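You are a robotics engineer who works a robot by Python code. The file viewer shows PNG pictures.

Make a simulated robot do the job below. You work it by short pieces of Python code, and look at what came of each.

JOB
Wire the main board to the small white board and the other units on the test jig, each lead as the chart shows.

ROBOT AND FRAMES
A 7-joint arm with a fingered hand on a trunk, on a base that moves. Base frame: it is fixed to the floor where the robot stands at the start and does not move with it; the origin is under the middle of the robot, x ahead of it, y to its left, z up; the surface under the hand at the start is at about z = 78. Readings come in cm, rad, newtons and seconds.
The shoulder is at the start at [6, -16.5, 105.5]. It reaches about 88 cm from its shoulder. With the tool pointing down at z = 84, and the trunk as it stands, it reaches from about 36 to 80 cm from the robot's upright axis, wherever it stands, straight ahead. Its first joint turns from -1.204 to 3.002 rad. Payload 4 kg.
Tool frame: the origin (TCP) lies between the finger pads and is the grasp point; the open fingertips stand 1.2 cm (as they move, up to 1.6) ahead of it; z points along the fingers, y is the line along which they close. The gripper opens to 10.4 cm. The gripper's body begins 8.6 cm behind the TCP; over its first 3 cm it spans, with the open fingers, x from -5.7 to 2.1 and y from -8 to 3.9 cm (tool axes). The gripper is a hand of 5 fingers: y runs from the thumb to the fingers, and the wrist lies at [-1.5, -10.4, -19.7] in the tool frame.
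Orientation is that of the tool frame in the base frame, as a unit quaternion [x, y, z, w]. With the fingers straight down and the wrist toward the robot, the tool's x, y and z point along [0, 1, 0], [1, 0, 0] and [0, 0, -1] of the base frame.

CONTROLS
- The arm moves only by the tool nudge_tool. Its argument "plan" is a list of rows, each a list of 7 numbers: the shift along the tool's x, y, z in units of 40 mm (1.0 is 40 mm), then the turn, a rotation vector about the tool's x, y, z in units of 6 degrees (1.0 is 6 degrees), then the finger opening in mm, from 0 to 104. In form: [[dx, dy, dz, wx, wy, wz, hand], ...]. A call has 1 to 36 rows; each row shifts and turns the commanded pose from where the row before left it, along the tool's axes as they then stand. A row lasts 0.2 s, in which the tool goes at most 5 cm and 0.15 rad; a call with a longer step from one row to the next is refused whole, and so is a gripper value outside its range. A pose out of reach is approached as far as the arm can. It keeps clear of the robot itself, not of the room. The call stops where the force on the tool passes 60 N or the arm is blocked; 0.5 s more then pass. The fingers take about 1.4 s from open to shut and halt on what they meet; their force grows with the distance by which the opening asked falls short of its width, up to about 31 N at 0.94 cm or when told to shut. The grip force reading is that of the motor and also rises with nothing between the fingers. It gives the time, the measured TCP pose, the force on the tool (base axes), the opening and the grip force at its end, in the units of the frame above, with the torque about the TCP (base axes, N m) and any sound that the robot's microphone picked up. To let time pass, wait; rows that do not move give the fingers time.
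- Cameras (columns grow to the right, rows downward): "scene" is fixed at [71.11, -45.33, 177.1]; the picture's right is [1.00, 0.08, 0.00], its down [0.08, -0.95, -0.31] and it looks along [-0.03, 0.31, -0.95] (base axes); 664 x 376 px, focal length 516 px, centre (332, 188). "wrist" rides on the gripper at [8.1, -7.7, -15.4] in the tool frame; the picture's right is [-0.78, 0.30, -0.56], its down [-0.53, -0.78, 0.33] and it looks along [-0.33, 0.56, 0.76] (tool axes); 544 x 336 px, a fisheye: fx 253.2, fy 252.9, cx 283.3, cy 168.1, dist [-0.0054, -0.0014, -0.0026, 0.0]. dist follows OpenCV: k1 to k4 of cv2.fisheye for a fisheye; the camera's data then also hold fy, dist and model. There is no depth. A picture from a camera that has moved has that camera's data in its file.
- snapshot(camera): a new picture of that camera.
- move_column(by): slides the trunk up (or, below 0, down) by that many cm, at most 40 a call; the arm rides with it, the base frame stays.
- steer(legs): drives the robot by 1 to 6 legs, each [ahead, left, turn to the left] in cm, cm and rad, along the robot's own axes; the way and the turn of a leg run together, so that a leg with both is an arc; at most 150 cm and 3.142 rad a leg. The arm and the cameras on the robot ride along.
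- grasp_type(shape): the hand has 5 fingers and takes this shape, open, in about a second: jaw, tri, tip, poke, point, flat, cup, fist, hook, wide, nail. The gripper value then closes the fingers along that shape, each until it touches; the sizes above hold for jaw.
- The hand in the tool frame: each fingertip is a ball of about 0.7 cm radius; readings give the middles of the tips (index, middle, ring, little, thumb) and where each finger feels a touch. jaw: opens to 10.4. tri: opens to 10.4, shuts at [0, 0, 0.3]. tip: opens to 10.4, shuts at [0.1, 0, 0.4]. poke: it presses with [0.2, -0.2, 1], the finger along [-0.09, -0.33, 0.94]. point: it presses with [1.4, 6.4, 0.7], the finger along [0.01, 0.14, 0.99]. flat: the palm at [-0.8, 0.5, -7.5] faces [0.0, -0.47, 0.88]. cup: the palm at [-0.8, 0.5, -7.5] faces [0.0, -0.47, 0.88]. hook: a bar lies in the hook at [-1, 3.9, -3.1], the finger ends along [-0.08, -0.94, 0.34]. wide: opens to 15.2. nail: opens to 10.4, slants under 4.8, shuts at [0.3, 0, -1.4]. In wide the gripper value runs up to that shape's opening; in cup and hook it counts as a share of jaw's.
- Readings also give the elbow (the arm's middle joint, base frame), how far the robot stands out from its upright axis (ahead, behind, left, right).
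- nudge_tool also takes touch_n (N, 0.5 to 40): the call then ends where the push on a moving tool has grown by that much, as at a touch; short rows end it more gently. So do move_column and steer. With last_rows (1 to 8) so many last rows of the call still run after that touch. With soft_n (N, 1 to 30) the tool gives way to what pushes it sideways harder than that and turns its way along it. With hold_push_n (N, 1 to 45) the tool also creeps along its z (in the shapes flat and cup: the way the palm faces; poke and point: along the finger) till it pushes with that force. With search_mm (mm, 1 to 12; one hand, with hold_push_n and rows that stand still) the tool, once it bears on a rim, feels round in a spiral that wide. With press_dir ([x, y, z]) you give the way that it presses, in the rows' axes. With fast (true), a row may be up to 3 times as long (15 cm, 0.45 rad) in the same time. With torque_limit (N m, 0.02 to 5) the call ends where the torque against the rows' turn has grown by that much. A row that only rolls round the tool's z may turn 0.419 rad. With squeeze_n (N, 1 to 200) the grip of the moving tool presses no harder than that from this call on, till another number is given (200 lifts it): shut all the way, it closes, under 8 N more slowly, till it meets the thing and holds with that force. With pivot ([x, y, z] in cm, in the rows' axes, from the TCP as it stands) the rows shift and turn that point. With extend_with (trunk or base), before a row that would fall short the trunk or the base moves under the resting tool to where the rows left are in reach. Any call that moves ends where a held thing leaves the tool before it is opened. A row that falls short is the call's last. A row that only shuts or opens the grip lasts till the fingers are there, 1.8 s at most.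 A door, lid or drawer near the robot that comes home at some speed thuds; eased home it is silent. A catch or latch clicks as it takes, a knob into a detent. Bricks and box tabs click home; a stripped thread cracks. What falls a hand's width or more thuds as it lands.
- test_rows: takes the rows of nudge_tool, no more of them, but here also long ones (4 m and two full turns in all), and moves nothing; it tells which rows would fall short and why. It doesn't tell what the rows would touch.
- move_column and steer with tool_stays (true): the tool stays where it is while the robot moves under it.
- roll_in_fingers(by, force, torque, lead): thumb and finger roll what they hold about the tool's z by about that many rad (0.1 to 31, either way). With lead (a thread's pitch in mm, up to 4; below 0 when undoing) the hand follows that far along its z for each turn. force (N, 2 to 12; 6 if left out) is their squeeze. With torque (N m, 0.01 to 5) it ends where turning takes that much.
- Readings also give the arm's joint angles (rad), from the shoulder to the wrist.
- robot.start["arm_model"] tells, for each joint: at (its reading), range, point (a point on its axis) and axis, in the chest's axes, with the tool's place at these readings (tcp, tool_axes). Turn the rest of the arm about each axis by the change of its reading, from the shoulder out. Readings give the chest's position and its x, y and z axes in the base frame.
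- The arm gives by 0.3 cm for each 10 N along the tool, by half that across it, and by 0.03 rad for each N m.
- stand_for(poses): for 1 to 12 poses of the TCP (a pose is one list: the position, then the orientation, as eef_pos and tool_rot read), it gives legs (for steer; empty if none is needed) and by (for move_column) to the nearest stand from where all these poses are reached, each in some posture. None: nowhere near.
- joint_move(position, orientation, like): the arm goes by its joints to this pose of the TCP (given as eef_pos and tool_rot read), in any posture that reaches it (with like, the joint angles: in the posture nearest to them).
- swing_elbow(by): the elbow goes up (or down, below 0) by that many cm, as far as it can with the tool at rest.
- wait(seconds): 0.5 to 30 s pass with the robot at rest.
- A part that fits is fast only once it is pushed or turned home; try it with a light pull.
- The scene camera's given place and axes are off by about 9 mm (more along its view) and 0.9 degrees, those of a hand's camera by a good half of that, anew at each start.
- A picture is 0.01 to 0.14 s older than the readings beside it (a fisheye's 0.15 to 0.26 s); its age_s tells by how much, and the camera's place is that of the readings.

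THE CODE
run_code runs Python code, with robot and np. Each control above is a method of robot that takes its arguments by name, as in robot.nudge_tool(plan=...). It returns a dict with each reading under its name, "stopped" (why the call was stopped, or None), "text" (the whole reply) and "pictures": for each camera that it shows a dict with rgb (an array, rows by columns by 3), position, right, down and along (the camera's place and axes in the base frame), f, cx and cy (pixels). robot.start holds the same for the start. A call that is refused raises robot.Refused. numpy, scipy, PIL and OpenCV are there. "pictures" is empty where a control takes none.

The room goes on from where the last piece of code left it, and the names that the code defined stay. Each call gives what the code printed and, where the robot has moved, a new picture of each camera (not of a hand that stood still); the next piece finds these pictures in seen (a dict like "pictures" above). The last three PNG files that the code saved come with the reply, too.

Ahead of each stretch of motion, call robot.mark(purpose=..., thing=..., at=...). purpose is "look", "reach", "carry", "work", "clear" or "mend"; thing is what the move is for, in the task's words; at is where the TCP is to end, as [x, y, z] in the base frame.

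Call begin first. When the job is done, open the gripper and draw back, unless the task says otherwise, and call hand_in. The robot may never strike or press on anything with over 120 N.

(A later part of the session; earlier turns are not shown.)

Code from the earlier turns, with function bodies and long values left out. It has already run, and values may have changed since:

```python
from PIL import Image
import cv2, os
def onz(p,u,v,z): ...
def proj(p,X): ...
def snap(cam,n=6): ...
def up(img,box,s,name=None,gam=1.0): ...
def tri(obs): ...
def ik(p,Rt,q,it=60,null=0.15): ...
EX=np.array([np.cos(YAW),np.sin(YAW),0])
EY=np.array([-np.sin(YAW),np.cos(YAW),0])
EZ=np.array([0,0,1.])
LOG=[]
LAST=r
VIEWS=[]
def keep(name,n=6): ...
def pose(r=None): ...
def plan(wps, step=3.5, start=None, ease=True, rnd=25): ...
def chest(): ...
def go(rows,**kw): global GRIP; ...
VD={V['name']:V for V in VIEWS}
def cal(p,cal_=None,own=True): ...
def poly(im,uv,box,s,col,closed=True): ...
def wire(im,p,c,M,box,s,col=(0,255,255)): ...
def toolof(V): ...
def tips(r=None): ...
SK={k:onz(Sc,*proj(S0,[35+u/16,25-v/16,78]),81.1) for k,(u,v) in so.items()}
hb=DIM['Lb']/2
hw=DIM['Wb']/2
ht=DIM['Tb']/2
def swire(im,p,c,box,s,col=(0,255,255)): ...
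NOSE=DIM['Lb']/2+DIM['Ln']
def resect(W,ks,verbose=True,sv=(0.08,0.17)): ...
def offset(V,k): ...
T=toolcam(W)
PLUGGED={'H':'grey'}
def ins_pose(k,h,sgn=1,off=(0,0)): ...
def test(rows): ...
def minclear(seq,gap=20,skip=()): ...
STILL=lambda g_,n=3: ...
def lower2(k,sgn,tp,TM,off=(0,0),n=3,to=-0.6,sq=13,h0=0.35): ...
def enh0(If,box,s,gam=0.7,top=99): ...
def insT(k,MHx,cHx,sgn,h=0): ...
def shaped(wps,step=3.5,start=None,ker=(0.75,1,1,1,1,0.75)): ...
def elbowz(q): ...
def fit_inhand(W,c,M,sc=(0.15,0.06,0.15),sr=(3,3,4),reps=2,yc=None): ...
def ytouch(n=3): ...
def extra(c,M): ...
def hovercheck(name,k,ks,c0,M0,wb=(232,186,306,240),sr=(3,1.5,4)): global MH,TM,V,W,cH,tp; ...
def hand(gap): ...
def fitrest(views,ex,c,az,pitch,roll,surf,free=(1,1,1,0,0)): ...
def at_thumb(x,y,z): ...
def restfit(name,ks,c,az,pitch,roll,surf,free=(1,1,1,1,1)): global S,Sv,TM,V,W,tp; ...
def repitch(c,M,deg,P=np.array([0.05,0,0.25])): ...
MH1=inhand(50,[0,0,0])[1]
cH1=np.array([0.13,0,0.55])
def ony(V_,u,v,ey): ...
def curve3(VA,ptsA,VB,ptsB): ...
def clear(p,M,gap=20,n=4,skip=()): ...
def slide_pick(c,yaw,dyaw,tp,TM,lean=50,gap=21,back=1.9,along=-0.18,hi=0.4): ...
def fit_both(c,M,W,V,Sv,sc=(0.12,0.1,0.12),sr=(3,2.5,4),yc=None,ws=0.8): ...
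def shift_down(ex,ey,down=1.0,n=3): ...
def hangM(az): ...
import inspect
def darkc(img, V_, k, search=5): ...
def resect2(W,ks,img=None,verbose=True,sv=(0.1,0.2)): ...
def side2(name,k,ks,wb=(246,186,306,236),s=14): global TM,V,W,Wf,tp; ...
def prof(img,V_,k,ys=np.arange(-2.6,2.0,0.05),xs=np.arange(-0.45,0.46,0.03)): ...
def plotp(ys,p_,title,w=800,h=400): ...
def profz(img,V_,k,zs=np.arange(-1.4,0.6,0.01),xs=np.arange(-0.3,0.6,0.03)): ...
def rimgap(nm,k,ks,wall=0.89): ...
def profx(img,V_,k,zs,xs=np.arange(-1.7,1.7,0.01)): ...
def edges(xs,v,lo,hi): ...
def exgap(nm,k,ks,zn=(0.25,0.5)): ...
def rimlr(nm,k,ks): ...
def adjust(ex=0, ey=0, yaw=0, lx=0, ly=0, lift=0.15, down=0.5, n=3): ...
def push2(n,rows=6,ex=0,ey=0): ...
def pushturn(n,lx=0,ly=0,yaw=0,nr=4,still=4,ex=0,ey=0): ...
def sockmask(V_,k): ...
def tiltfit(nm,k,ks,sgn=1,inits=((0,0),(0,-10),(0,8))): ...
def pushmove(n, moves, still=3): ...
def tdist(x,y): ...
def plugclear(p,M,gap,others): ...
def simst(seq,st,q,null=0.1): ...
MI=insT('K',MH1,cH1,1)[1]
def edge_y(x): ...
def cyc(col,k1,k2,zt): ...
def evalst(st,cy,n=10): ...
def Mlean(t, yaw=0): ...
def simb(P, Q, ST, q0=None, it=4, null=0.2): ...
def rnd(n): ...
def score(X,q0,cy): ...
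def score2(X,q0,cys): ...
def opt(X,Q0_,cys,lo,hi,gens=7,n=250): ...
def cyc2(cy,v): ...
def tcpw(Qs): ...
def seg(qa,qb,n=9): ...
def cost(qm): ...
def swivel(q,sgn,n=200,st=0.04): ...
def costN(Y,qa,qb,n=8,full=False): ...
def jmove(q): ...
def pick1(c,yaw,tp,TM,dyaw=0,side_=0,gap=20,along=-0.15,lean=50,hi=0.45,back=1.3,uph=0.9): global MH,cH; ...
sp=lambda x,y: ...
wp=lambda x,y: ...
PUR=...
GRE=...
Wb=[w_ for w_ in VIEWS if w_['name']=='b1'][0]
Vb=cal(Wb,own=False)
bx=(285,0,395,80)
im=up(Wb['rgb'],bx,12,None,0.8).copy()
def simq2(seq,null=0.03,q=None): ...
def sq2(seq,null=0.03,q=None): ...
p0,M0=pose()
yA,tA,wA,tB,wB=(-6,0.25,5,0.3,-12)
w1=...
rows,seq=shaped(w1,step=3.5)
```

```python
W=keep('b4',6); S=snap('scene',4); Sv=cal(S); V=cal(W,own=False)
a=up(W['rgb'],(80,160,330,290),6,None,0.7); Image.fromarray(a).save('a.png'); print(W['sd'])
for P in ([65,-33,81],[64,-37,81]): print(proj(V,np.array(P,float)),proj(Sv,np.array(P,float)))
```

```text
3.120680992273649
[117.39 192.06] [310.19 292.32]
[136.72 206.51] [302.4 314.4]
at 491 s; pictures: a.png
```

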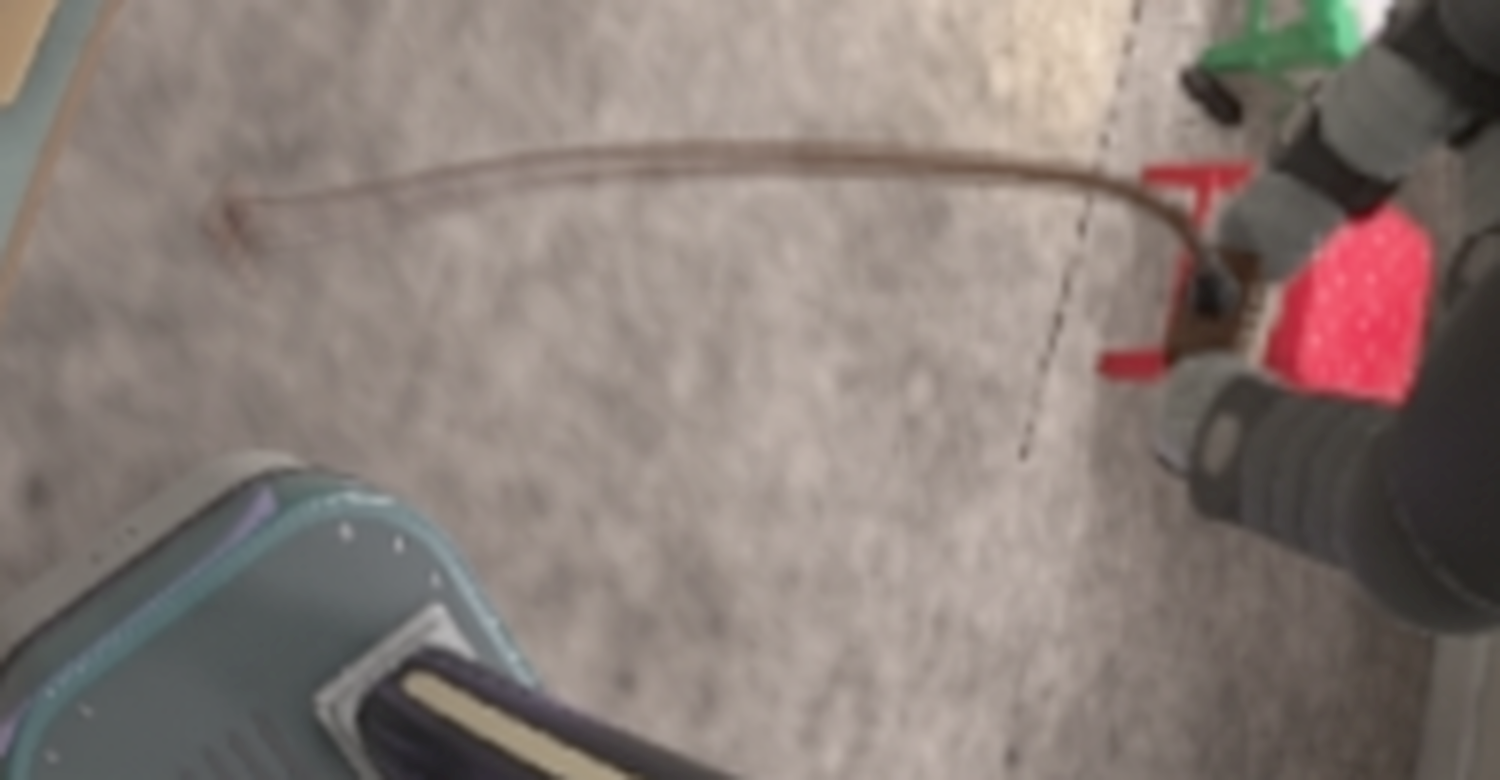

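```python
cH,MH=np.array([0.1,-0.03,0.66]),MH1.copy()
c1,M1=fit_inhand(W,cH,MH,sc=(0.15,0.1,0.15),sr=(4,4,4),yc=ytouch(1)); print(c1,M1)
ph6=insT('6',MH1,cH,1,0.8)[0]; print(ph6)
w2=[((80,-38.5,104),Mlean(0.5,-35),0),((87,-37,95),Mlean(0.7,-42),0),((85.5,-29.5,87.5),Mlean(0.95,-12),0),((85.2,-24.5,84.2),MI,0),(ph6,MI,0)]
rows,seq=shaped(w2,step=2.6,ker=(1,1,1)); o=sq2(seq); print(minclear(seq,16)); print(np.round([s[0] for s in seq[-9:]],1))
if test(rows): r=go(rows+STILL(0,2),squeeze_n=13); tips()
```

```text
inhand dx [ 0.   -0.02  0.13 -0.9   1.37  3.79] e 7.4
[ 0.1  -0.05  0.79] [[-0.62  0.05 -0.78]
 [ 0.07  1.    0.02]
 [ 0.78 -0.04 -0.62]]
[ 89.58 -19.63  83.75]
n 26 min 0.32 at 0 [ 1.69  0.46  0.85  2.19 -2.32 -1.32 -0.28] end 0.68 [ 1.93  1.16  1.71  1.83 -0.52 -1.01 -0.85] err 0.00 min|q6| 0.83 elbow z 113
(1.44, 'bE', 'rngK', 25)
[[ 85.9 -31.3  89.3]
 [ 85.7 -30.2  88.3]
 [ 85.5 -28.8  87.2]
 [ 85.4 -27.2  86. ]
 [ 85.7 -25.4  85. ]
 [ 86.5 -23.5  84.3]
 [ 87.9 -21.5  83.9]
 [ 89.  -20.3  83.8]
 [ 89.6 -19.6  83.7]]
t 497.4 p [89.6, -19.73, 83.88] F [-0.7, -0.2, -0.1] grip 5.6 q [1.92, 1.16, 1.72, 1.84, -0.51, -1.02, -0.86]  
tips [0.13, 1.3, 0.47] [0.06, -1.42, 0.31] touch [[0.1, 0.79, 0.38], None, None, None, [0.06, -0.82, 0.25]]
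at 497 s; pictures: scene, wrist
```

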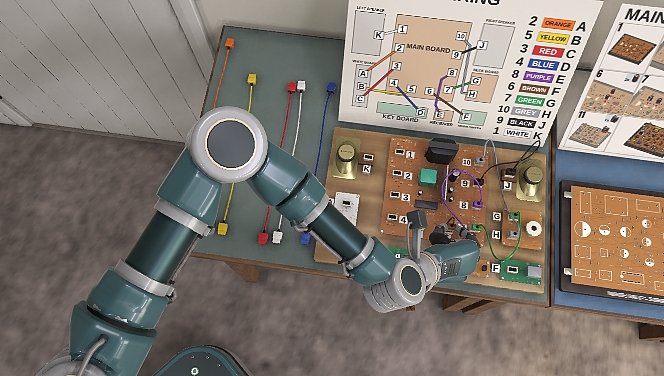

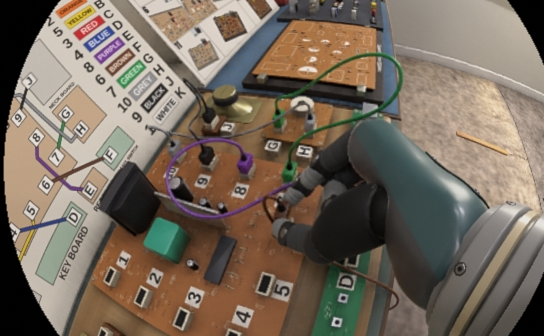

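```python
W=keep('b5',10); VD['b5']=W; S=snap('scene',8); Sv=cal(S)
V=resect2(W,['1','2','3','4','5'][:5] if False else ['1','2','3','5']); V_=resect(W,['1','2','3','5'])
cH,MH=fit_both(np.array([0.1,-0.03,0.7]),MH1,W,V,Sv,yc=ytouch(2)); print(cH,MH,'tips',[MH.T@(W['tips'][i]-cH) for i in(0,4)]); tp,TM=offset(V,'6'); offset(V_,'6')
wb=(250,180,310,240); im=enh0(W['rgb'],wb,13,0.7); i2=im.copy(); swire(i2,V,SK['6'],wb,13,(255,0,0)); wire(i2,T,cH,MH,wb,13); Image.fromarray(np.hstack([im,i2])).save('b.png')
```

```text
Traceback (most recent call last):
  File "code234", line 21, in resect2
    m,e=darkc(W['rgb'] if img is None else img,V_,k); P.append(SK[k]); U.append(m); s+=' %s(%.1f,%.1f|%.2f)'%(k,*(m-proj(V_,SK[k])),e)
        ~~~~~^^^^^^^^^^^^^^^^^^^^^^^^^^^^^^^^^^^^^^^
  File "code234", line 14, in darkc
    best=min(((sc(np.array([a,b],float)),a,b) for a in range(-search,search+1) for b in range(-search,search+1))); d=np.array(best[1:],float)
  File "code234", line 14, in <genexpr>
    best=min(((sc(np.array([a,b],float)),a,b) for a in range(-search,search+1) for b in range(-search,search+1))); d=np.array(best[1:],float)
               ~~^^^^^^^^^^^^^^^^^^^^^^^
  File "code234", line 12, in sc
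    a=ren(qi,d); w=ren(qo,d); am=(w*a).sum()/w.sum(); gm=(w*G).sum()/w.sum()
                                                          ~^~
ValueError: operands could not be broadcast together with shapes (41,35) (39,35)
at 497 s; pictures: none, as the robot has not moved
```

```python
src=inspect.getsource(darkc).replace("G=g[y0:y1,x0:x1]","G=np.pad(g,40,mode='edge')[y0+40:y1+40,x0+40:x1+40]"); exec(src)
V=resect2(W,['1','2','3','5']); V_=resect(W,['1','2','3','5'])
cH,MH=fit_both(np.array([0.1,-0.03,0.7]),MH1,W,V,Sv,yc=ytouch(2)); print(cH,MH,'tips',[MH.T@(W['tips'][i]-cH) for i in(0,4)]); tp,TM=offset(V,'6'); offset(V_,'6')
wb=(250,180,310,240); im=enh0(W['rgb'],wb,13,0.7); i2=im.copy(); swire(i2,V,SK['6'],wb,13,(255,0,0)); wire(i2,T,cH,MH,wb,13); Image.fromarray(np.hstack([im,i2])).save('b.png')
```

```text
resect2  1(-0.5,0.2|-0.93) 2(-0.5,0.5|-0.94) 3(-0.6,0.8|-0.95) 5(-0.1,0.5|-0.96) 
  x [ 0.    0.    0.07  0.05  0.01 -0.02] res [0.1 0.1 0.2 0.1]
resect  1(-0.4,0.1|10) 2(-0.4,0.5|11) 3(-0.6,0.7|11) 5(-0.1,0.6|9) 
  x [ 0.01 -0.01  0.05  0.06  0.   -0.05] res [0.2 0.1 0.3 0.1]
both dx [ 0.03  0.02  0.    2.24 -3.04  2.65  0.02  0.02  0.01] e [np.float64(12.3), np.float64(20.2)]
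[ 0.13 -0.01  0.7 ] [[-0.68  0.   -0.73]
 [ 0.05  1.   -0.04]
 [ 0.73 -0.06 -0.68]] tips [array([-0.11,  1.33,  0.1 ]), array([-0.3 , -1.38,  0.37])]
nose tip - socket (ex,ey,z): 0.16 -0.11 0.87  nose lean x 2.7 y -2.9 yaw -2.5  tool-reading [ 0.06  0.01 -0.05]
nose tip - socket (ex,ey,z): 0.17 -0.11 0.90  nose lean x 2.7 y -2.9 yaw -2.5  tool-reading [ 0.06  0.01 -0.02]
at 497 s; pictures: a.png, b.png
```

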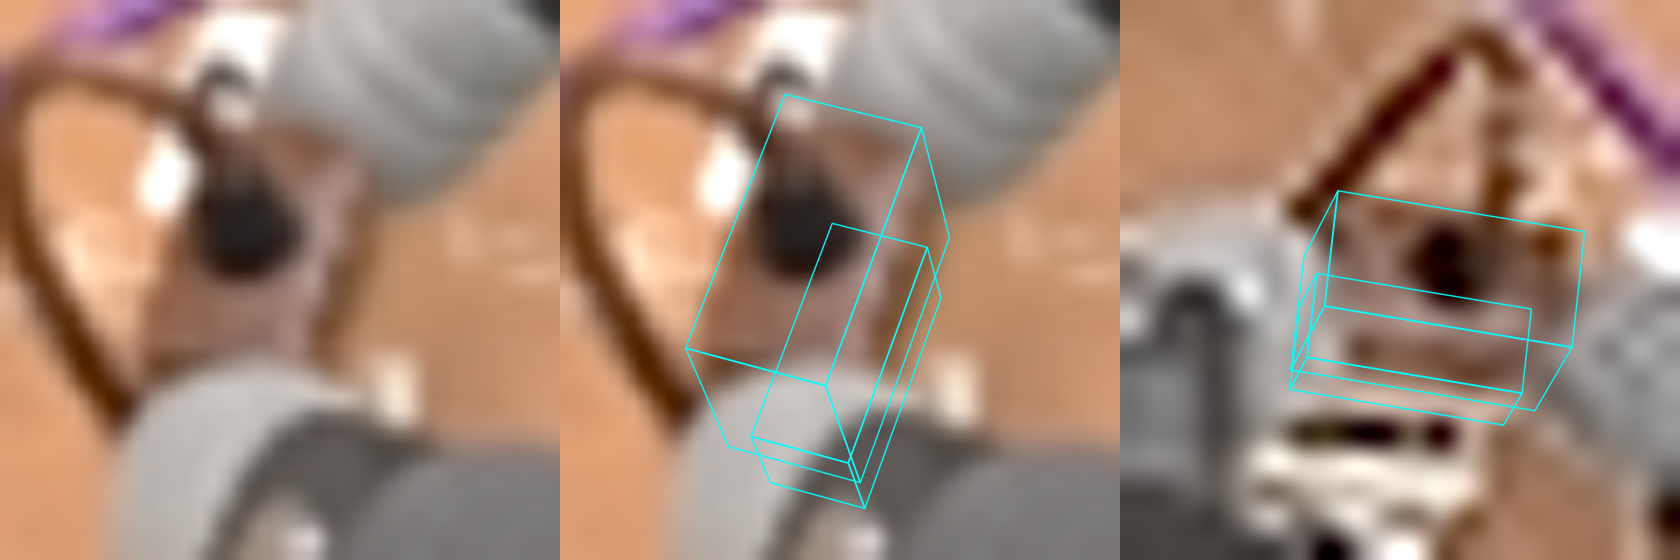

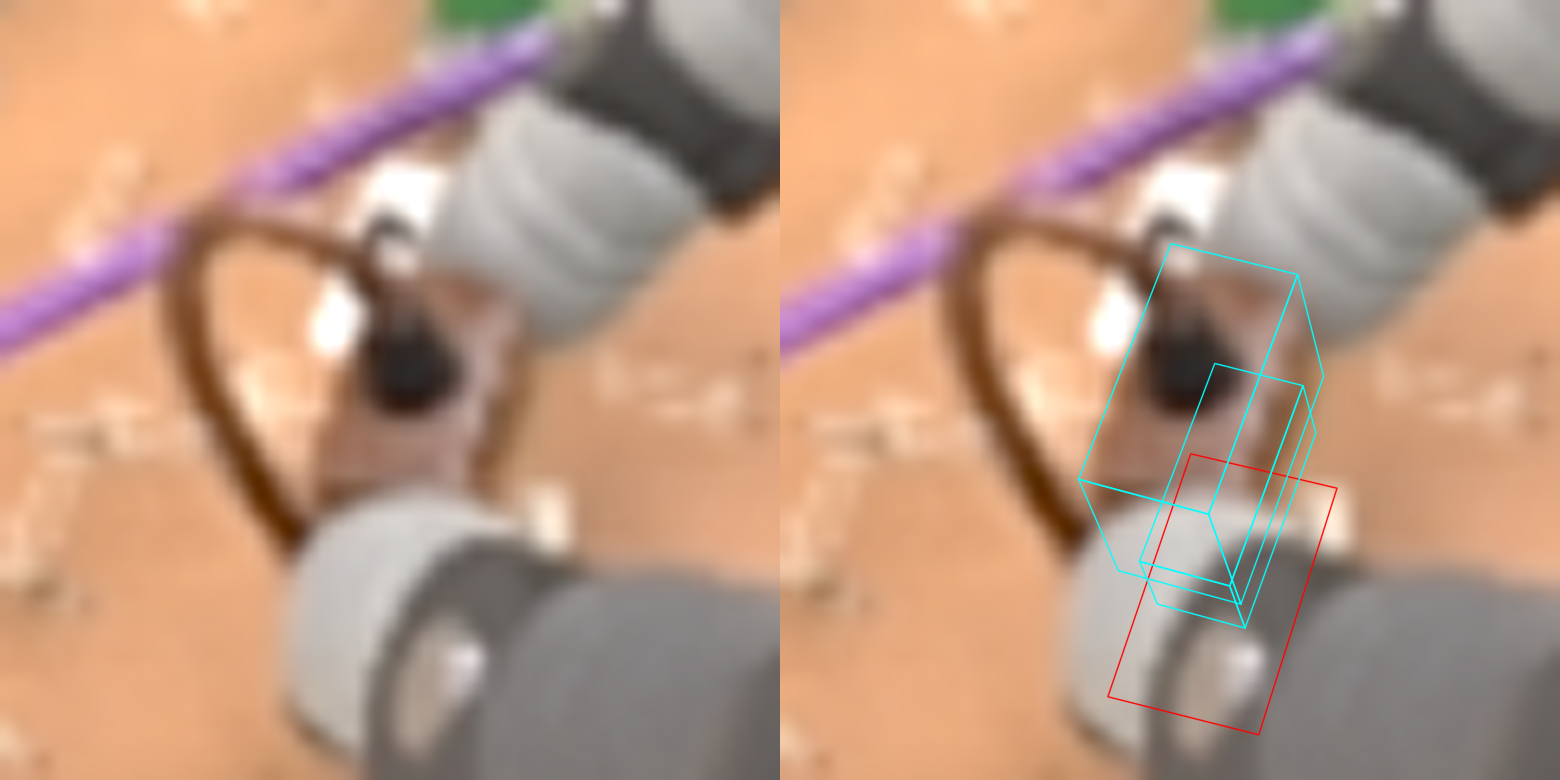

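```python
r=go(STILL(0,3),squeeze_n=14); tips(); print([ (l['t'],l['grip_force']) for l in LOG if 380<l['t']<417][:30])
W=keep('b6',12); VD['b6']=W; S=snap('scene',12); Sv=cal(S)
wb=(250,180,310,240); im=enh0(W['rgb'],wb,13,0.7); u,v=proj(Sv,SK['6']+EZ).astype(int); bx=(u-15,v-17,u+15,v+13); b=enh0(S['rgb'],bx,26,0.7); b2=b.copy(); swire(b2,Sv,SK['6'],bx,26,(255,0,0))
Image.fromarray(np.hstack([im,b2])).save('a.png')
for z in (80.5,81.5,82.5): print(onz(V,272.7,222,z),onz(V,326,262,z))
print(onz(V,395,293,79.3),onz(V,398,300,78.2))
```

```text
t 498.0 p [89.6, -19.71, 83.89] F [-0.4, -0.8, -0.4] grip 5.9 q [1.92, 1.16, 1.72, 1.84, -0.51, -1.02, -0.86]  
tips [0.09, 1.2, 0.38] [0.06, -1.42, 0.31] touch [[0.1, 0.8, 0.35], None, None, None, [-0.01, -0.82, 0.3]]
[(381.9, 0.1), (383.9, 5.2), (390.1, 5.4), (393.7, 5.2), (394.6, 5.0), (403.2, 6.0), (405.4, 5.4), (407.6, 6.9), (409.4, 6.2), (411.3, 13.2), (413.6, 12.9), (415.5, 13.1)]
[ 89.92 -17.99  80.5 ] [ 87.18 -23.24  80.5 ]
[ 89.5  -18.22  81.5 ] [ 86.9  -23.21  81.5 ]
[ 89.08 -18.45  82.5 ] [ 86.61 -23.18  82.5 ]
[ 85.51 -29.78  79.3 ] [ 85.09 -30.5   78.2 ]
at 498 s; pictures: scene, wrist, a.png
```

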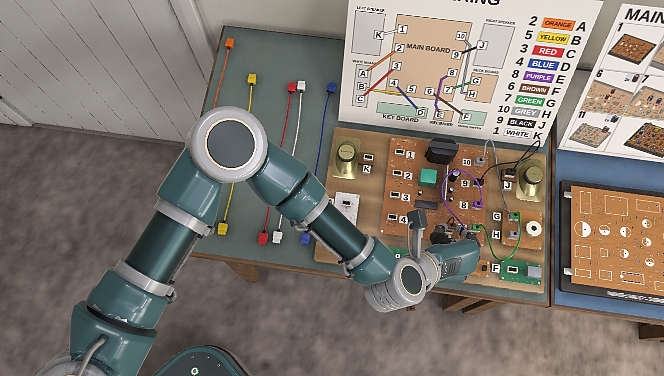

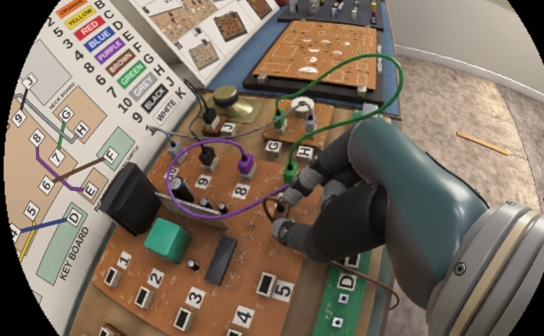

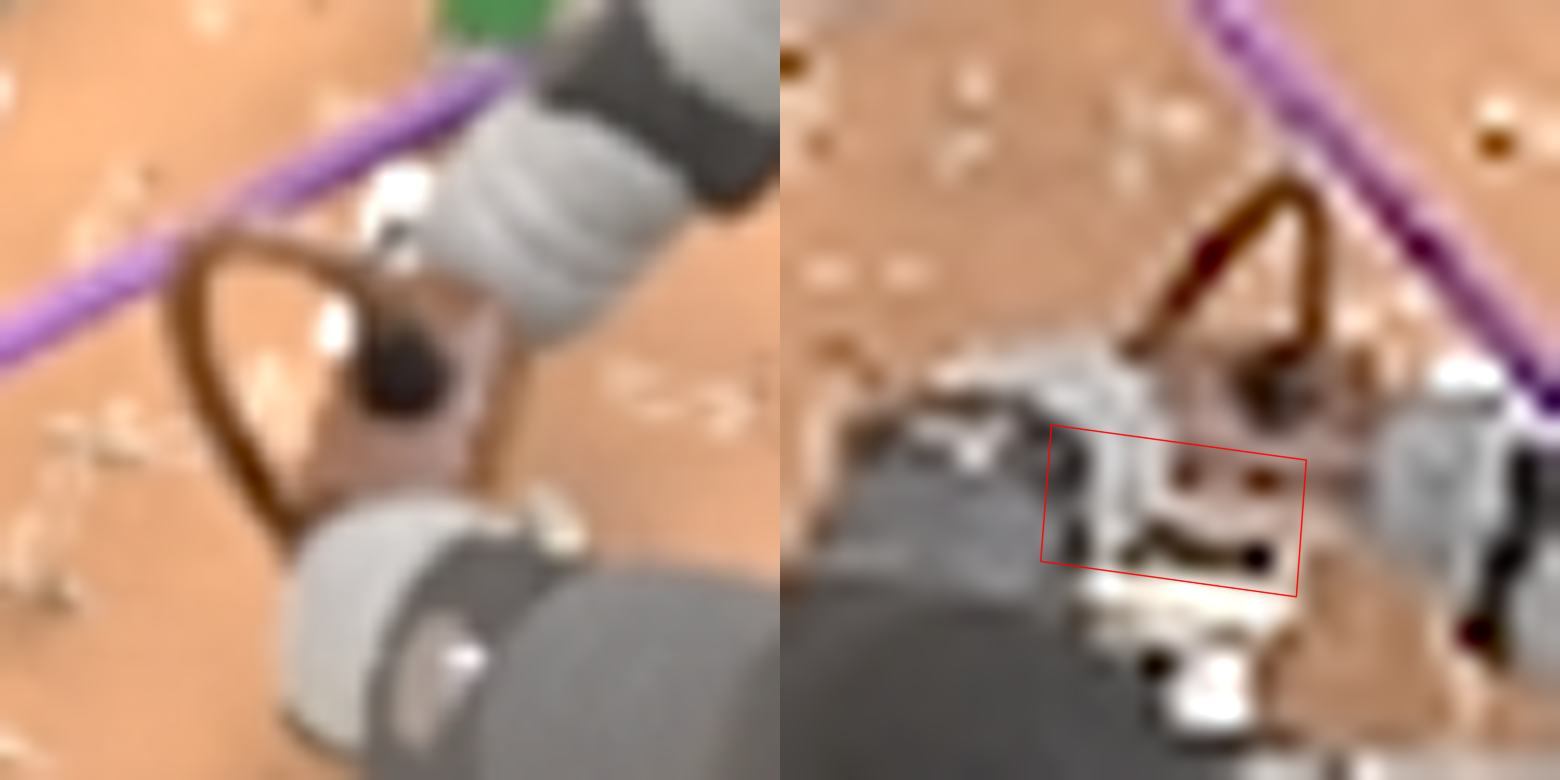

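```python
V=resect2(W,['1','2','3','5'])
sp=lambda x,y:(bx[0]+(x-780)/26-0.48,bx[1]+y/26-0.48); wp=lambda x,y:(250+x/13-0.46,180+y/13-0.46)
cv_=curve3(Sv,[sp(*p) for p in [(1270,390),(1312,300),(1312,220),(1285,185),(1215,255),(1170,310),(1135,350)]],V,[wp(*p) for p in [(400,375),(370,300),(290,255),(220,240),(185,290),(195,360),(240,450),(285,530),(330,610)]])
print([np.round(proj(Sv,onz(V,326,262,z)),1) for z in (80.5,81.5)])
a=up(S['rgb'],(405,205,485,305),8,None,0.7); b=up(W['rgb'],(280,220,430,320),8,None,0.7); Image.fromarray(np.hstack([a,b])).save('a.png')
```

```text
resect2  1(0.1,0.5|-0.93) 2(0.1,0.8|-0.94) 3(0.0,1.0|-0.95) 5(0.4,0.9|-0.96) 
  x [-0.02 -0.03  0.05  0.07 -0.06 -0.03] res [0.1 0.  0.2 0.1]
[ 89.63 -19.03  84.17] [-0.  0. -0. -0.]
[ 89.72 -18.62  85.11] [-0.  0. -0. -0.]
[ 89.65 -18.12  85.39] [-0.  0. -0. -0.]
[ 89.54 -17.82  84.98] [-0.   0.3 -0.7 -0.2]
[ 88.58 -19.    87.38] [ 0. -0.  0.  0.]
[ 88.19 -19.54  87.83] [ 0. -0.  0.  0.]
[ 88.94 -18.44  82.84] [-0.  0. -0. -0.]
[array([433.9, 249.9]), array([433.3, 248.5])]
at 498 s; pictures: a.png
```

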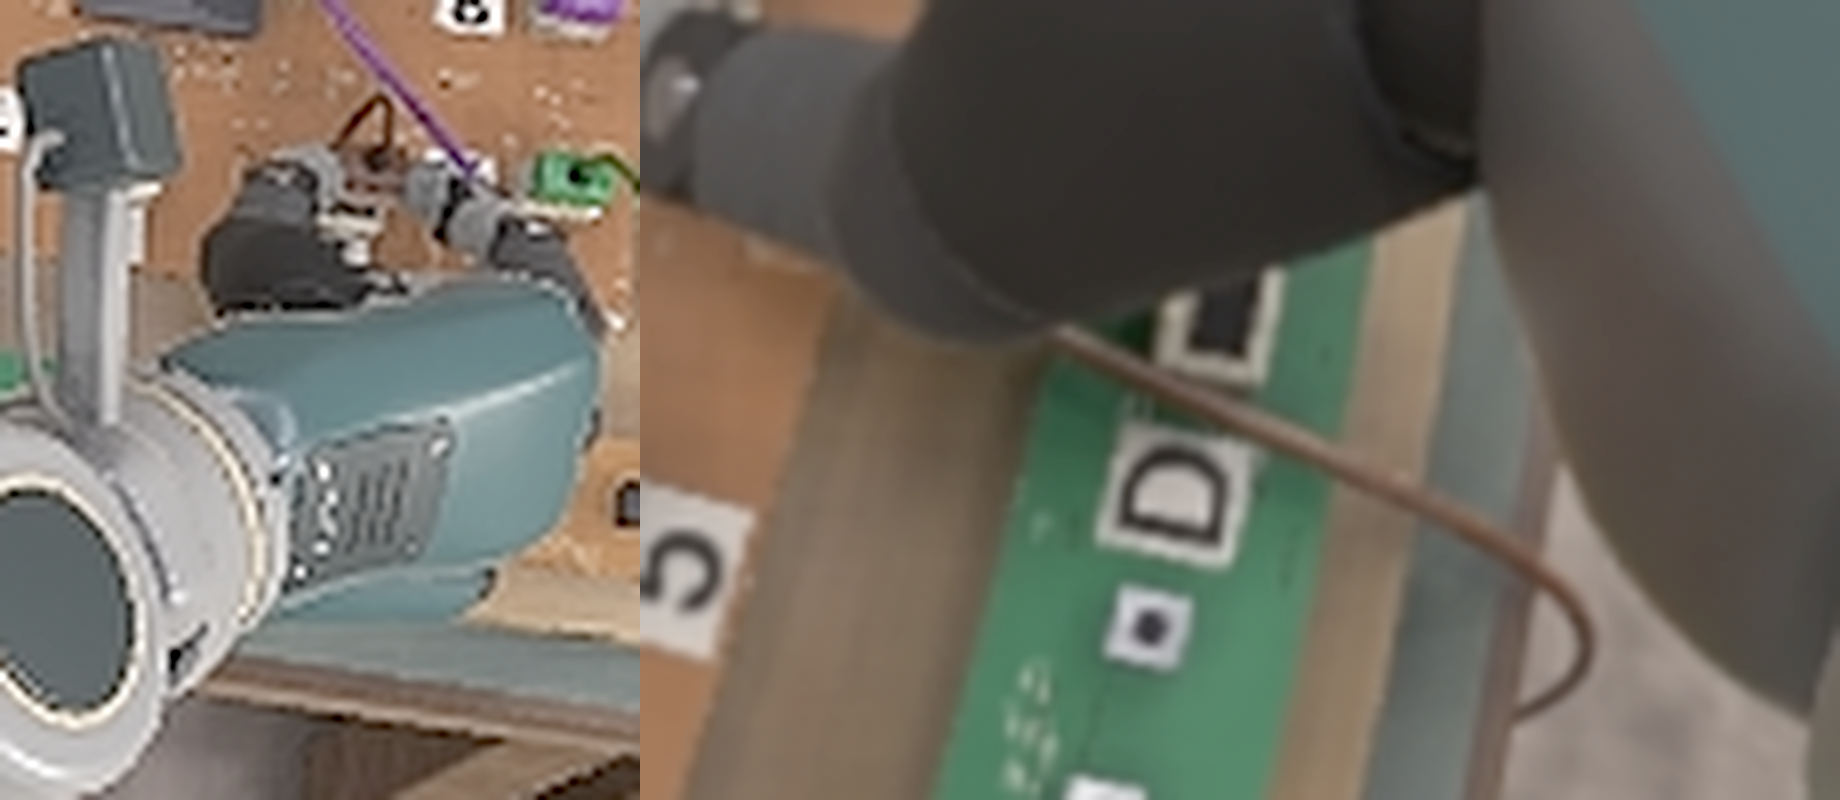

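```python
tp,TM=toolof(V); MH=MH1.copy()
def darkblob(img,uv,r=5):
    u,v=int(round(uv[0])),int(round(uv[1])); g=img[v-r:v+r+1,u-r:u+r+1].astype(float).sum(2); w=np.clip(g.min()+0.35*(np.median(g)-g.min())-g,0,None); yy,xx=np.mgrid[-r:r+1,-r:r+1]
    return u+(w*xx).sum()/w.sum(),v+(w*yy).sum()/w.sum()
bw=darkblob(W['rgb'],wp(400,375),5); bs=darkblob(S['rgb'],sp(1270,390),2); X,res=tri([(V,*bw),(Sv,*bs)]); print(bw,bs,X,res,'boot in tool',TM.T@(X-tp))
tl=[]
for c_t in ([0.12,-0.01,0.69],[0.16,-0.01,0.62]):
    cH=np.array(c_t); offset(V,'6'); print(proj(T,cH-MH[:,0]*(hb+0.15)),proj(Sv,tp+TM@(cH-MH[:,0]*(hb+0.15))))
    wb2=(264,192,304,232); a=enh0(W['rgb'],wb2,11,0.9); wire(a,T,cH,MH,wb2,11); u,v=proj(Sv,tp).astype(int); bx2=(u-10,v-11,u+10,v+9); b=enh0(S['rgb'],bx2,22,0.9); wire(b,Sv,tp+TM@cH,TM@MH,bx2,22); tl+=[a,b]
Image.fromarray(np.hstack(tl)).save('a.png')
```

```text
(np.float64(279.9732142857143), np.float64(208.90499306518723)) (np.float64(451.3012939001848), np.float64(224.10443622920516)) [ 89.62 -18.97  84.12] [array([-0.4, -0.2]), array([-0.1,  0.2])] boot in tool [ 0.68 -0.09  0.26]
nose tip - socket (ex,ey,z): 0.11 0.02 0.93  nose lean x 0.1 y 0.3 yaw -0.3  tool-reading [ 0.06  0.05 -0.01]
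[281.62 207.23] [451.81 224.93]
nose tip - socket (ex,ey,z): 0.11 0.00 1.01  nose lean x 0.1 y 0.3 yaw -0.3  tool-reading [ 0.06  0.05 -0.01]
[281.72 206.78] [451.89 224.9 ]
at 498 s; pictures: a.png
```

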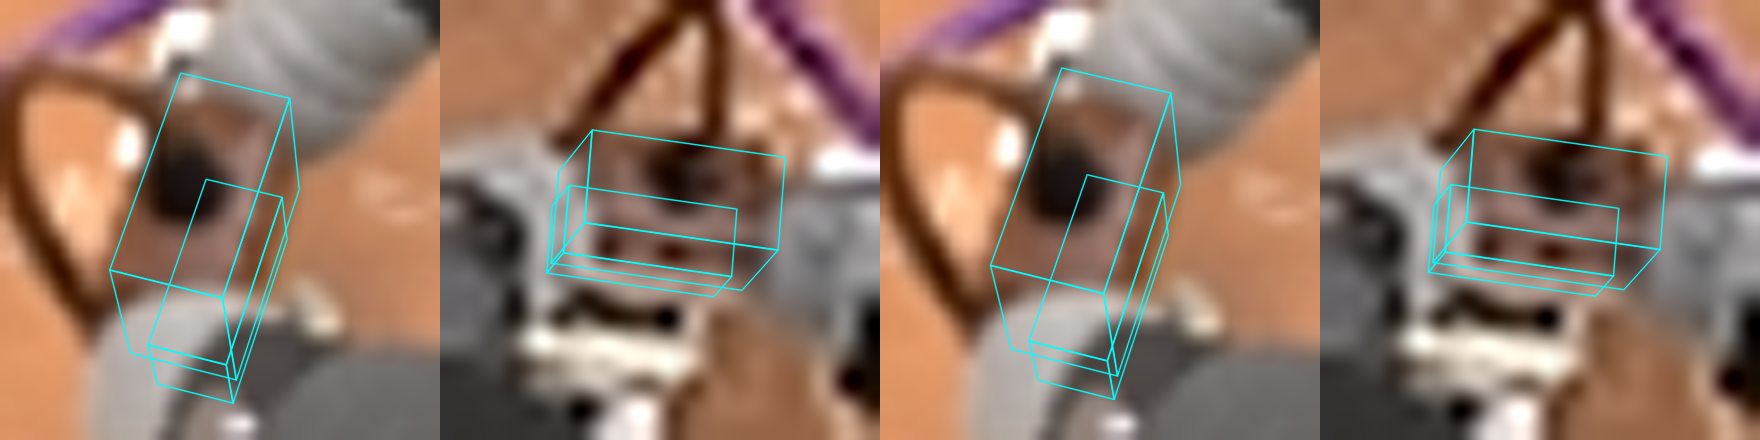

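```python
cH=np.array([0.14,-0.10,0.71]); offset(V,'6')
robot.mark(purpose="work",thing="brown lead's plug into socket 6",at=[float(v) for v in ins_pose('6',-0.8,1)[0]])
zr=lower2('6',1,tp,TM,sq=13)
def look1(name,k,ks,depth=None):
    global W,S,Sv,V,tp,TM
    W=keep(name,10); VD[name]=W; S=snap('scene',8); Sv=cal(S); V=resect2(W,ks,verbose=False); tp,TM=offset(V,k); tips()
    wb2=(262,190,308,236); a=enh0(W['rgb'],wb2,12,0.85); a2=a.copy(); u,v=proj(Sv,SK[k]+EZ).astype(int); bx2=(u-11,v-12,u+12,v+11); b=enh0(S['rgb'],bx2,24,0.85)
    for d,col in(((0.0,(0,255,0)),(0.7,(255,0,0))) if depth is None else ((depth,(0,255,255)),)):
        Q=np.array([SK[k]+EZ*(NOSE-d+hb)+EX*i*hw+EY*j*ht for i,j in((-1,-1),(1,-1),(1,1),(-1,1))]); poly(a2,proj(V,Q),np.array(wb2),12,col); poly(b,proj(Sv,Q),np.array(bx2),24,col)
    Image.fromarray(np.hstack([a,a2,b])).save('a.png')
look1('b7','6',['1','2','5'])
```

```text
nose tip - socket (ex,ey,z): 0.02 0.04 0.93  nose lean x 0.1 y 0.3 yaw -0.3  tool-reading [ 0.06  0.05 -0.01]
t 500.7 p [89.54, -19.79, 82.92] F [0.4, -0.9, 1.9] grip 9.6 q [1.93, 1.17, 1.75, 1.83, -0.5, -1.02, -0.88]  STOP stopped in row 10: the force on the tool changed by as much 
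depth -0.04 []
nose tip - socket (ex,ey,z): -0.14 0.01 -0.07  nose lean x -0.2 y 0.2 yaw 0.0  tool-reading [-0.03  0.1  -0.03]
tips [0.09, 1.2, 0.38] [0.09, -1.33, 0.29] touch [[0.14, 0.8, 0.38], None, None, None, [0.04, -0.81, 0.28]]
at 501 s; pictures: scene, wrist, a.png
```

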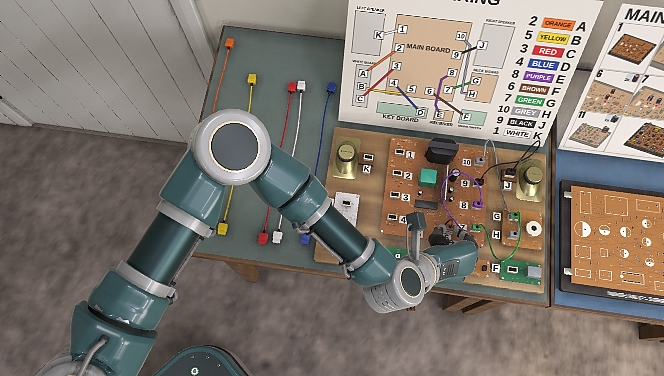

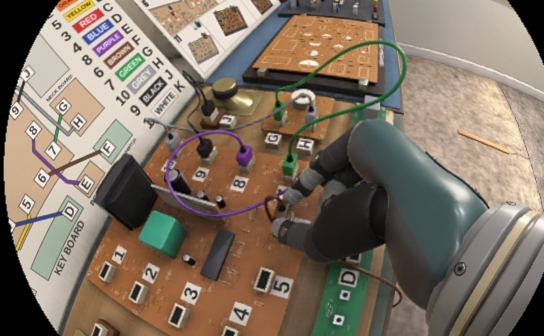

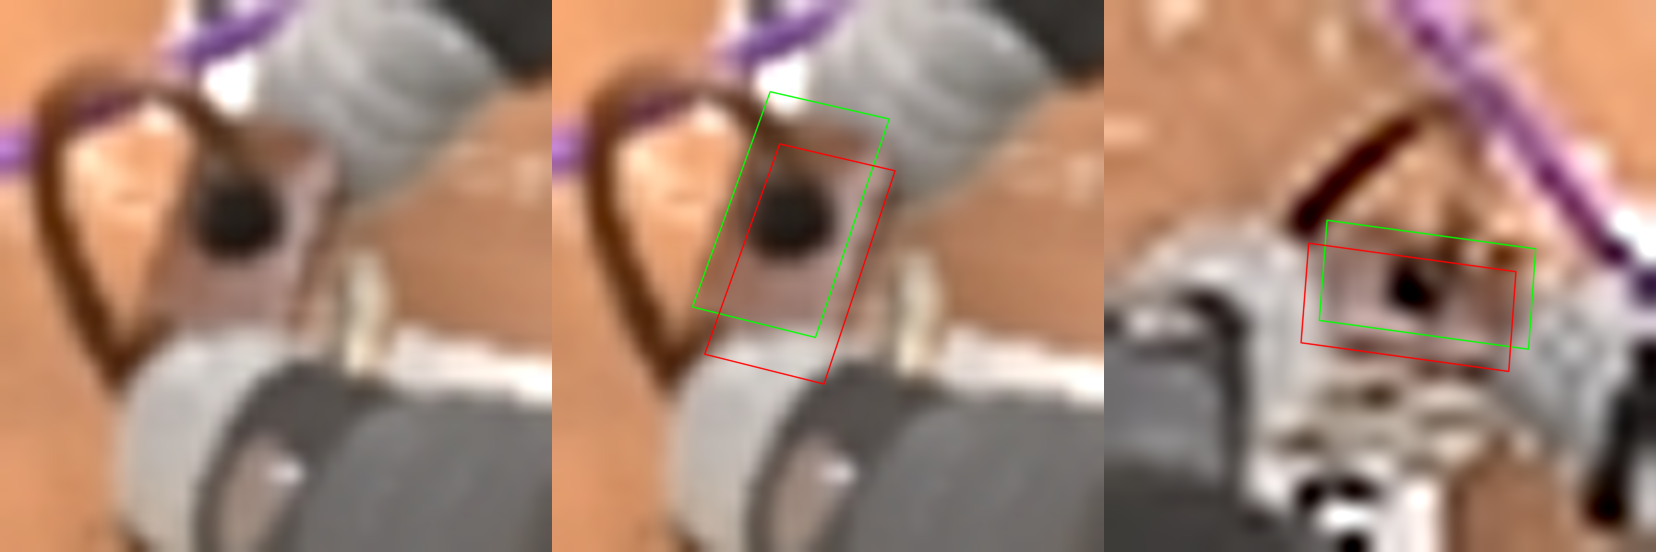

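```python
pushmove(4,[(0.04*i,0,0) for i in range(1,5)],2); look1('b8','6',['1','2','5'])
```

```text
t 502.1 p [89.53, -19.79, 82.81] F [-0.8, 0.0, 3.0] grip 12.7 q [1.93, 1.18, 1.75, 1.82, -0.5, -1.02, -0.88]  
push 4: depth -0.15 moved ex -0.01 ey -0.00 dz -0.11
nose tip - socket (ex,ey,z): -0.04 -0.00 -0.14  nose lean x -0.1 y 0.2 yaw 0.0  tool-reading [0.08 0.09 0.01]
tips [0.09, 1.2, 0.38] [0.09, -1.33, 0.29] touch [[0.14, 0.78, 0.41], None, None, None, [0.12, -0.89, 0.24]]
at 502 s; pictures: scene, wrist, a.png
```

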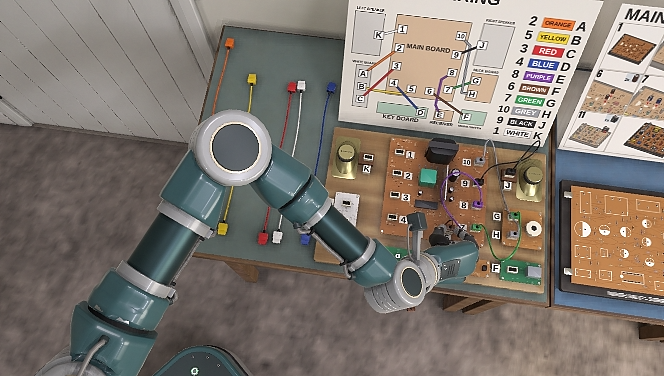

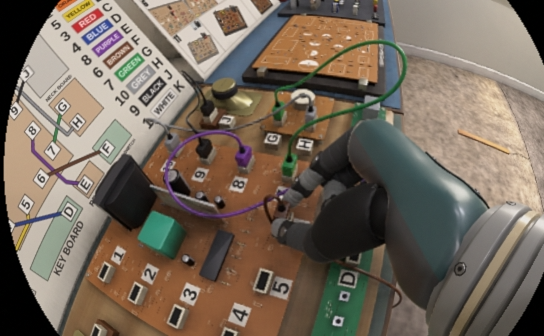

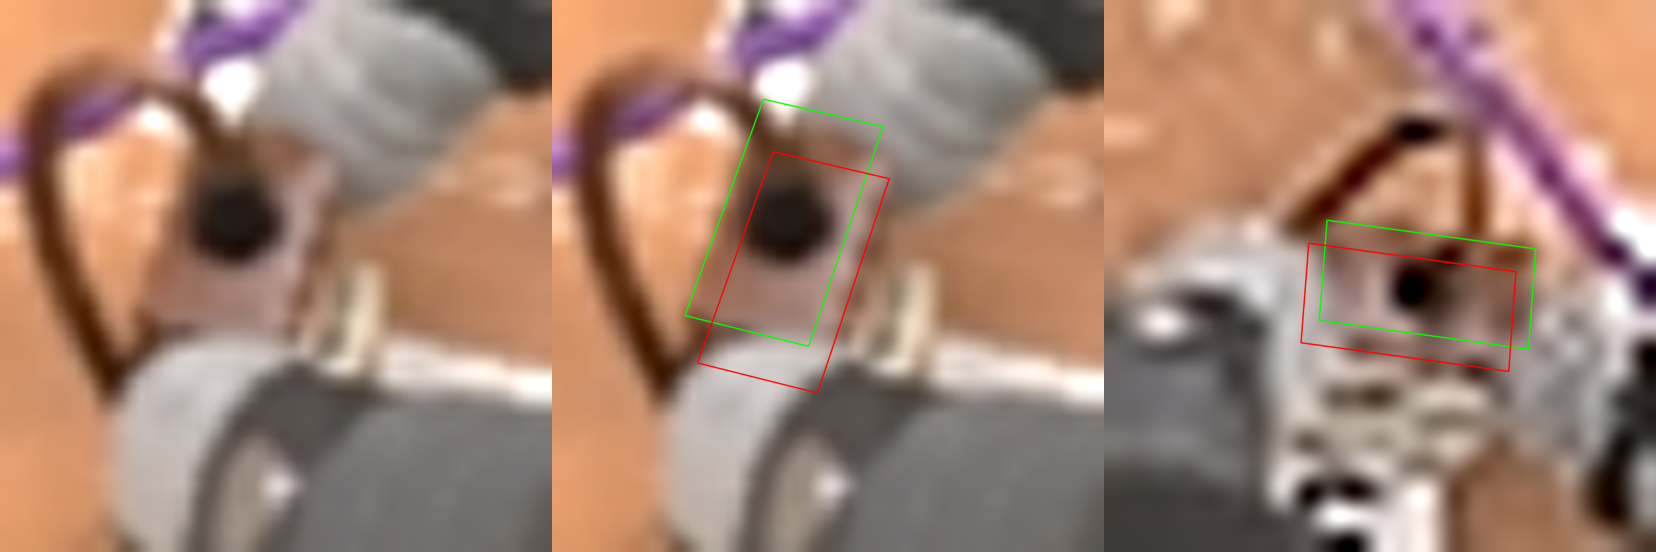

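```python
pushmove(8,[(0.02*i,-0.015*i,0) for i in range(1,4)],3); look1('b9','6',['1','2','5'])
```

```text
t 503.8 p [89.66, -19.83, 82.64] F [-1.9, -0.9, 6.4] grip 13.6 q [1.93, 1.19, 1.76, 1.82, -0.5, -1.02, -0.89]  
push 8: depth -0.32 moved ex 0.13 ey -0.03 dz -0.17
nose tip - socket (ex,ey,z): 0.04 -0.12 -0.32  nose lean x -0.1 y 0.1 yaw 0.0  tool-reading [ 0.03  0.01 -0.  ]
tips [0.09, 1.2, 0.38] [0.22, -1.45, 0.29] touch [[0.1, 0.68, 0.45], None, None, None, [0.12, -0.87, 0.42]]
at 504 s; pictures: scene, wrist, a.png
```

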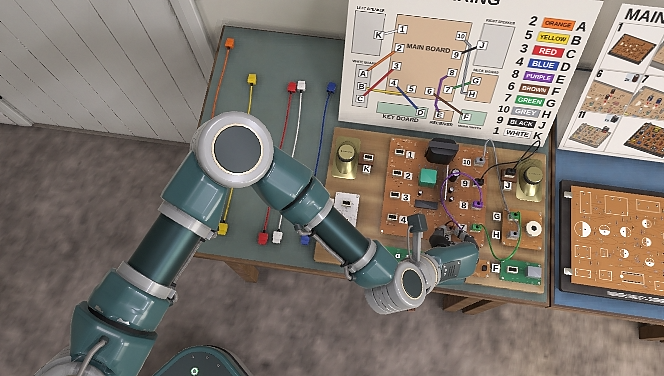

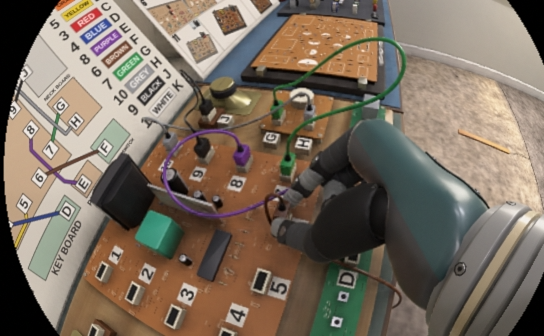

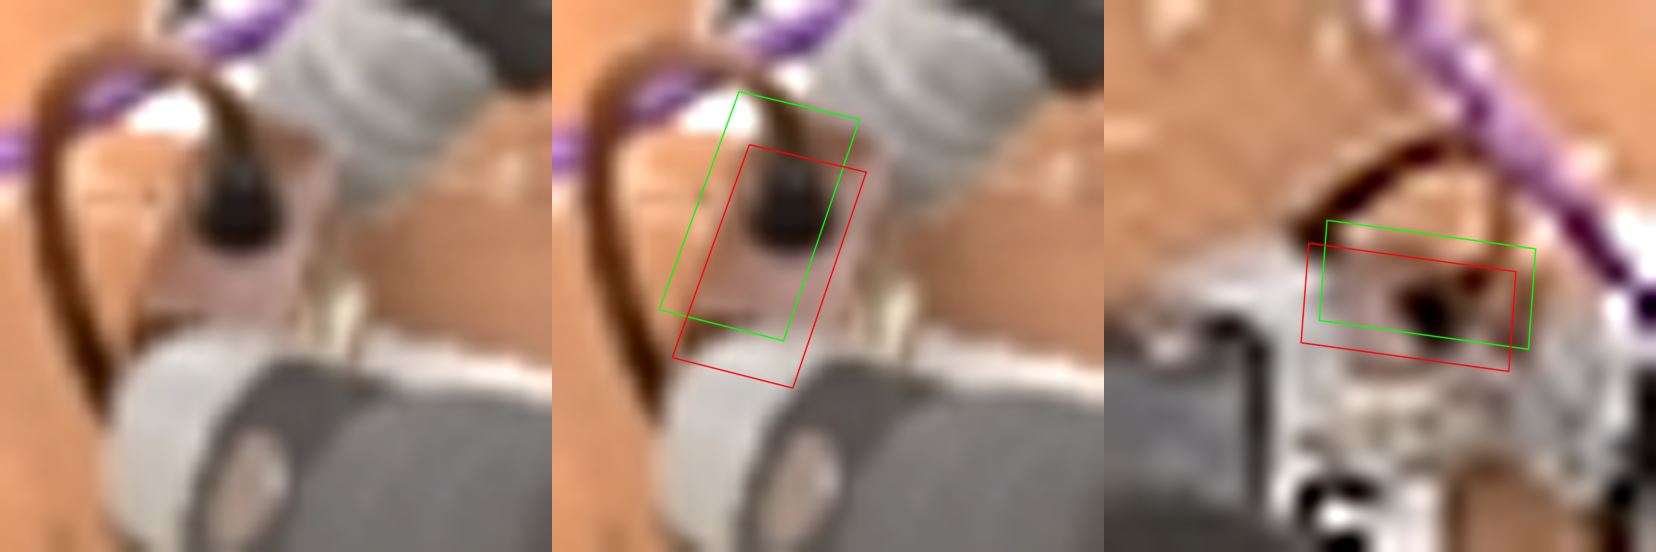

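```python
pushmove(11,[(-0.02*i,0.04*i,0) for i in range(1,4)],4); look1('b10','6',['1','2','5'])
```

```text
t 505.5 p [89.62, -19.72, 82.23] F [-1.1, -1.6, 6.1] grip 12.7 q [1.93, 1.19, 1.77, 1.81, -0.48, -1.01, -0.9] ['heard: snap'] 
push 11: depth -0.73 moved ex -0.05 ey 0.11 dz -0.41
nose tip - socket (ex,ey,z): 0.07 -0.06 -0.67  nose lean x -0.0 y 0.1 yaw -0.0  tool-reading [ 0.09 -0.04  0.05]
tips [0.09, 1.2, 0.38] [0.18, -1.44, 0.32] touch [[0.11, 0.71, 0.44], None, None, None, [0.12, -0.94, 0.31]]
at 506 s; pictures: scene, wrist, a.png
```

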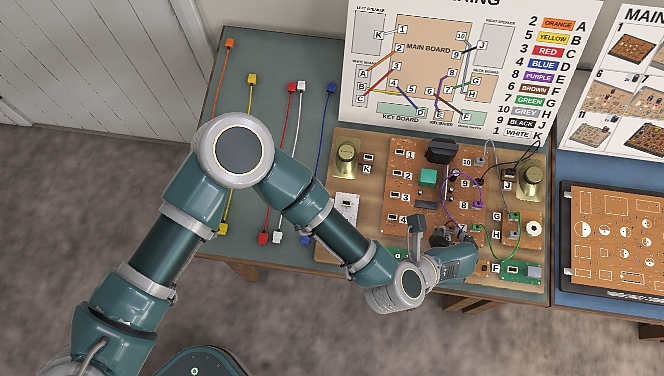

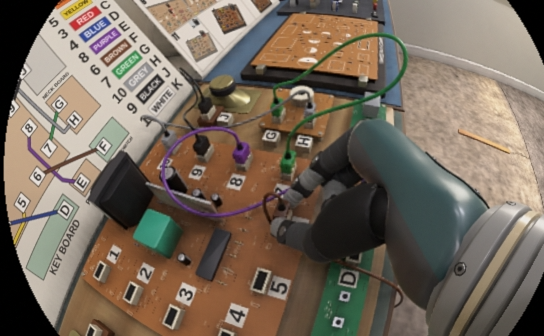

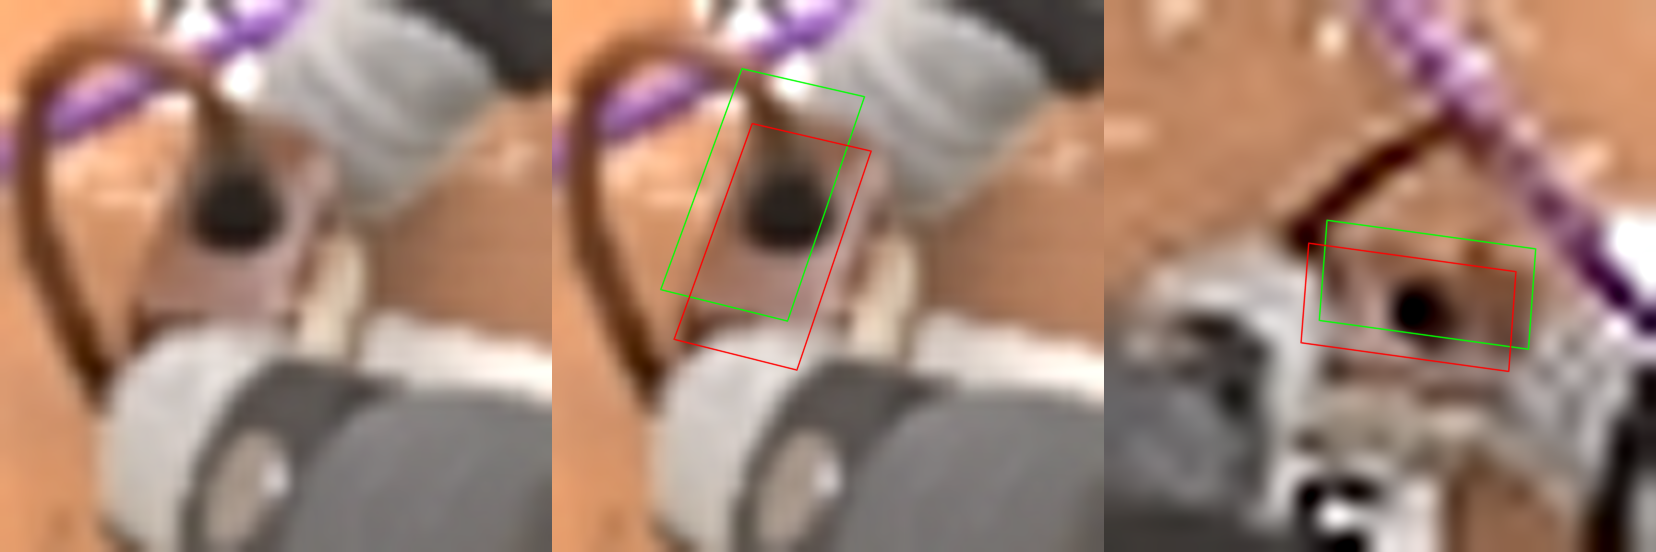

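```python
def pull2(d=0.7,n=11):
    p0,M0=pose(); r=go(plan([(p0+EZ*d,M0,0)],step=0.15,ease=False)[0]+STILL(0,2),touch_n=n); print('rose',round(pose()[0][2]-p0[2],2),[l for l in r['text'].split('\n') if l.startswith('mean')]); return r
r=pull2(0.65,11); PLUGGED['6']='brown'; look1('b11','6',['1','2','5'],0.7)
```

```text
t 507.4 p [89.76, -19.64, 82.52] F [-1.6, -2.1, -5.3] grip 12.9 q [1.92, 1.18, 1.76, 1.82, -0.5, -1.01, -0.89]  
rose 0.29 ['mean force: [-1.08, -1.64, -3.8]']
nose tip - socket (ex,ey,z): 0.05 0.16 -0.41  nose lean x -0.3 y 0.0 yaw 0.0  tool-reading [-0.04  0.09  0.03]
tips [0.18, 1.01, 0.42] [-0.06, -1.39, 0.43] touch [[0.18, 0.69, 0.49], None, None, None, [-0.02, -0.91, 0.38]]
at 508 s; pictures: scene, wrist, a.png
```

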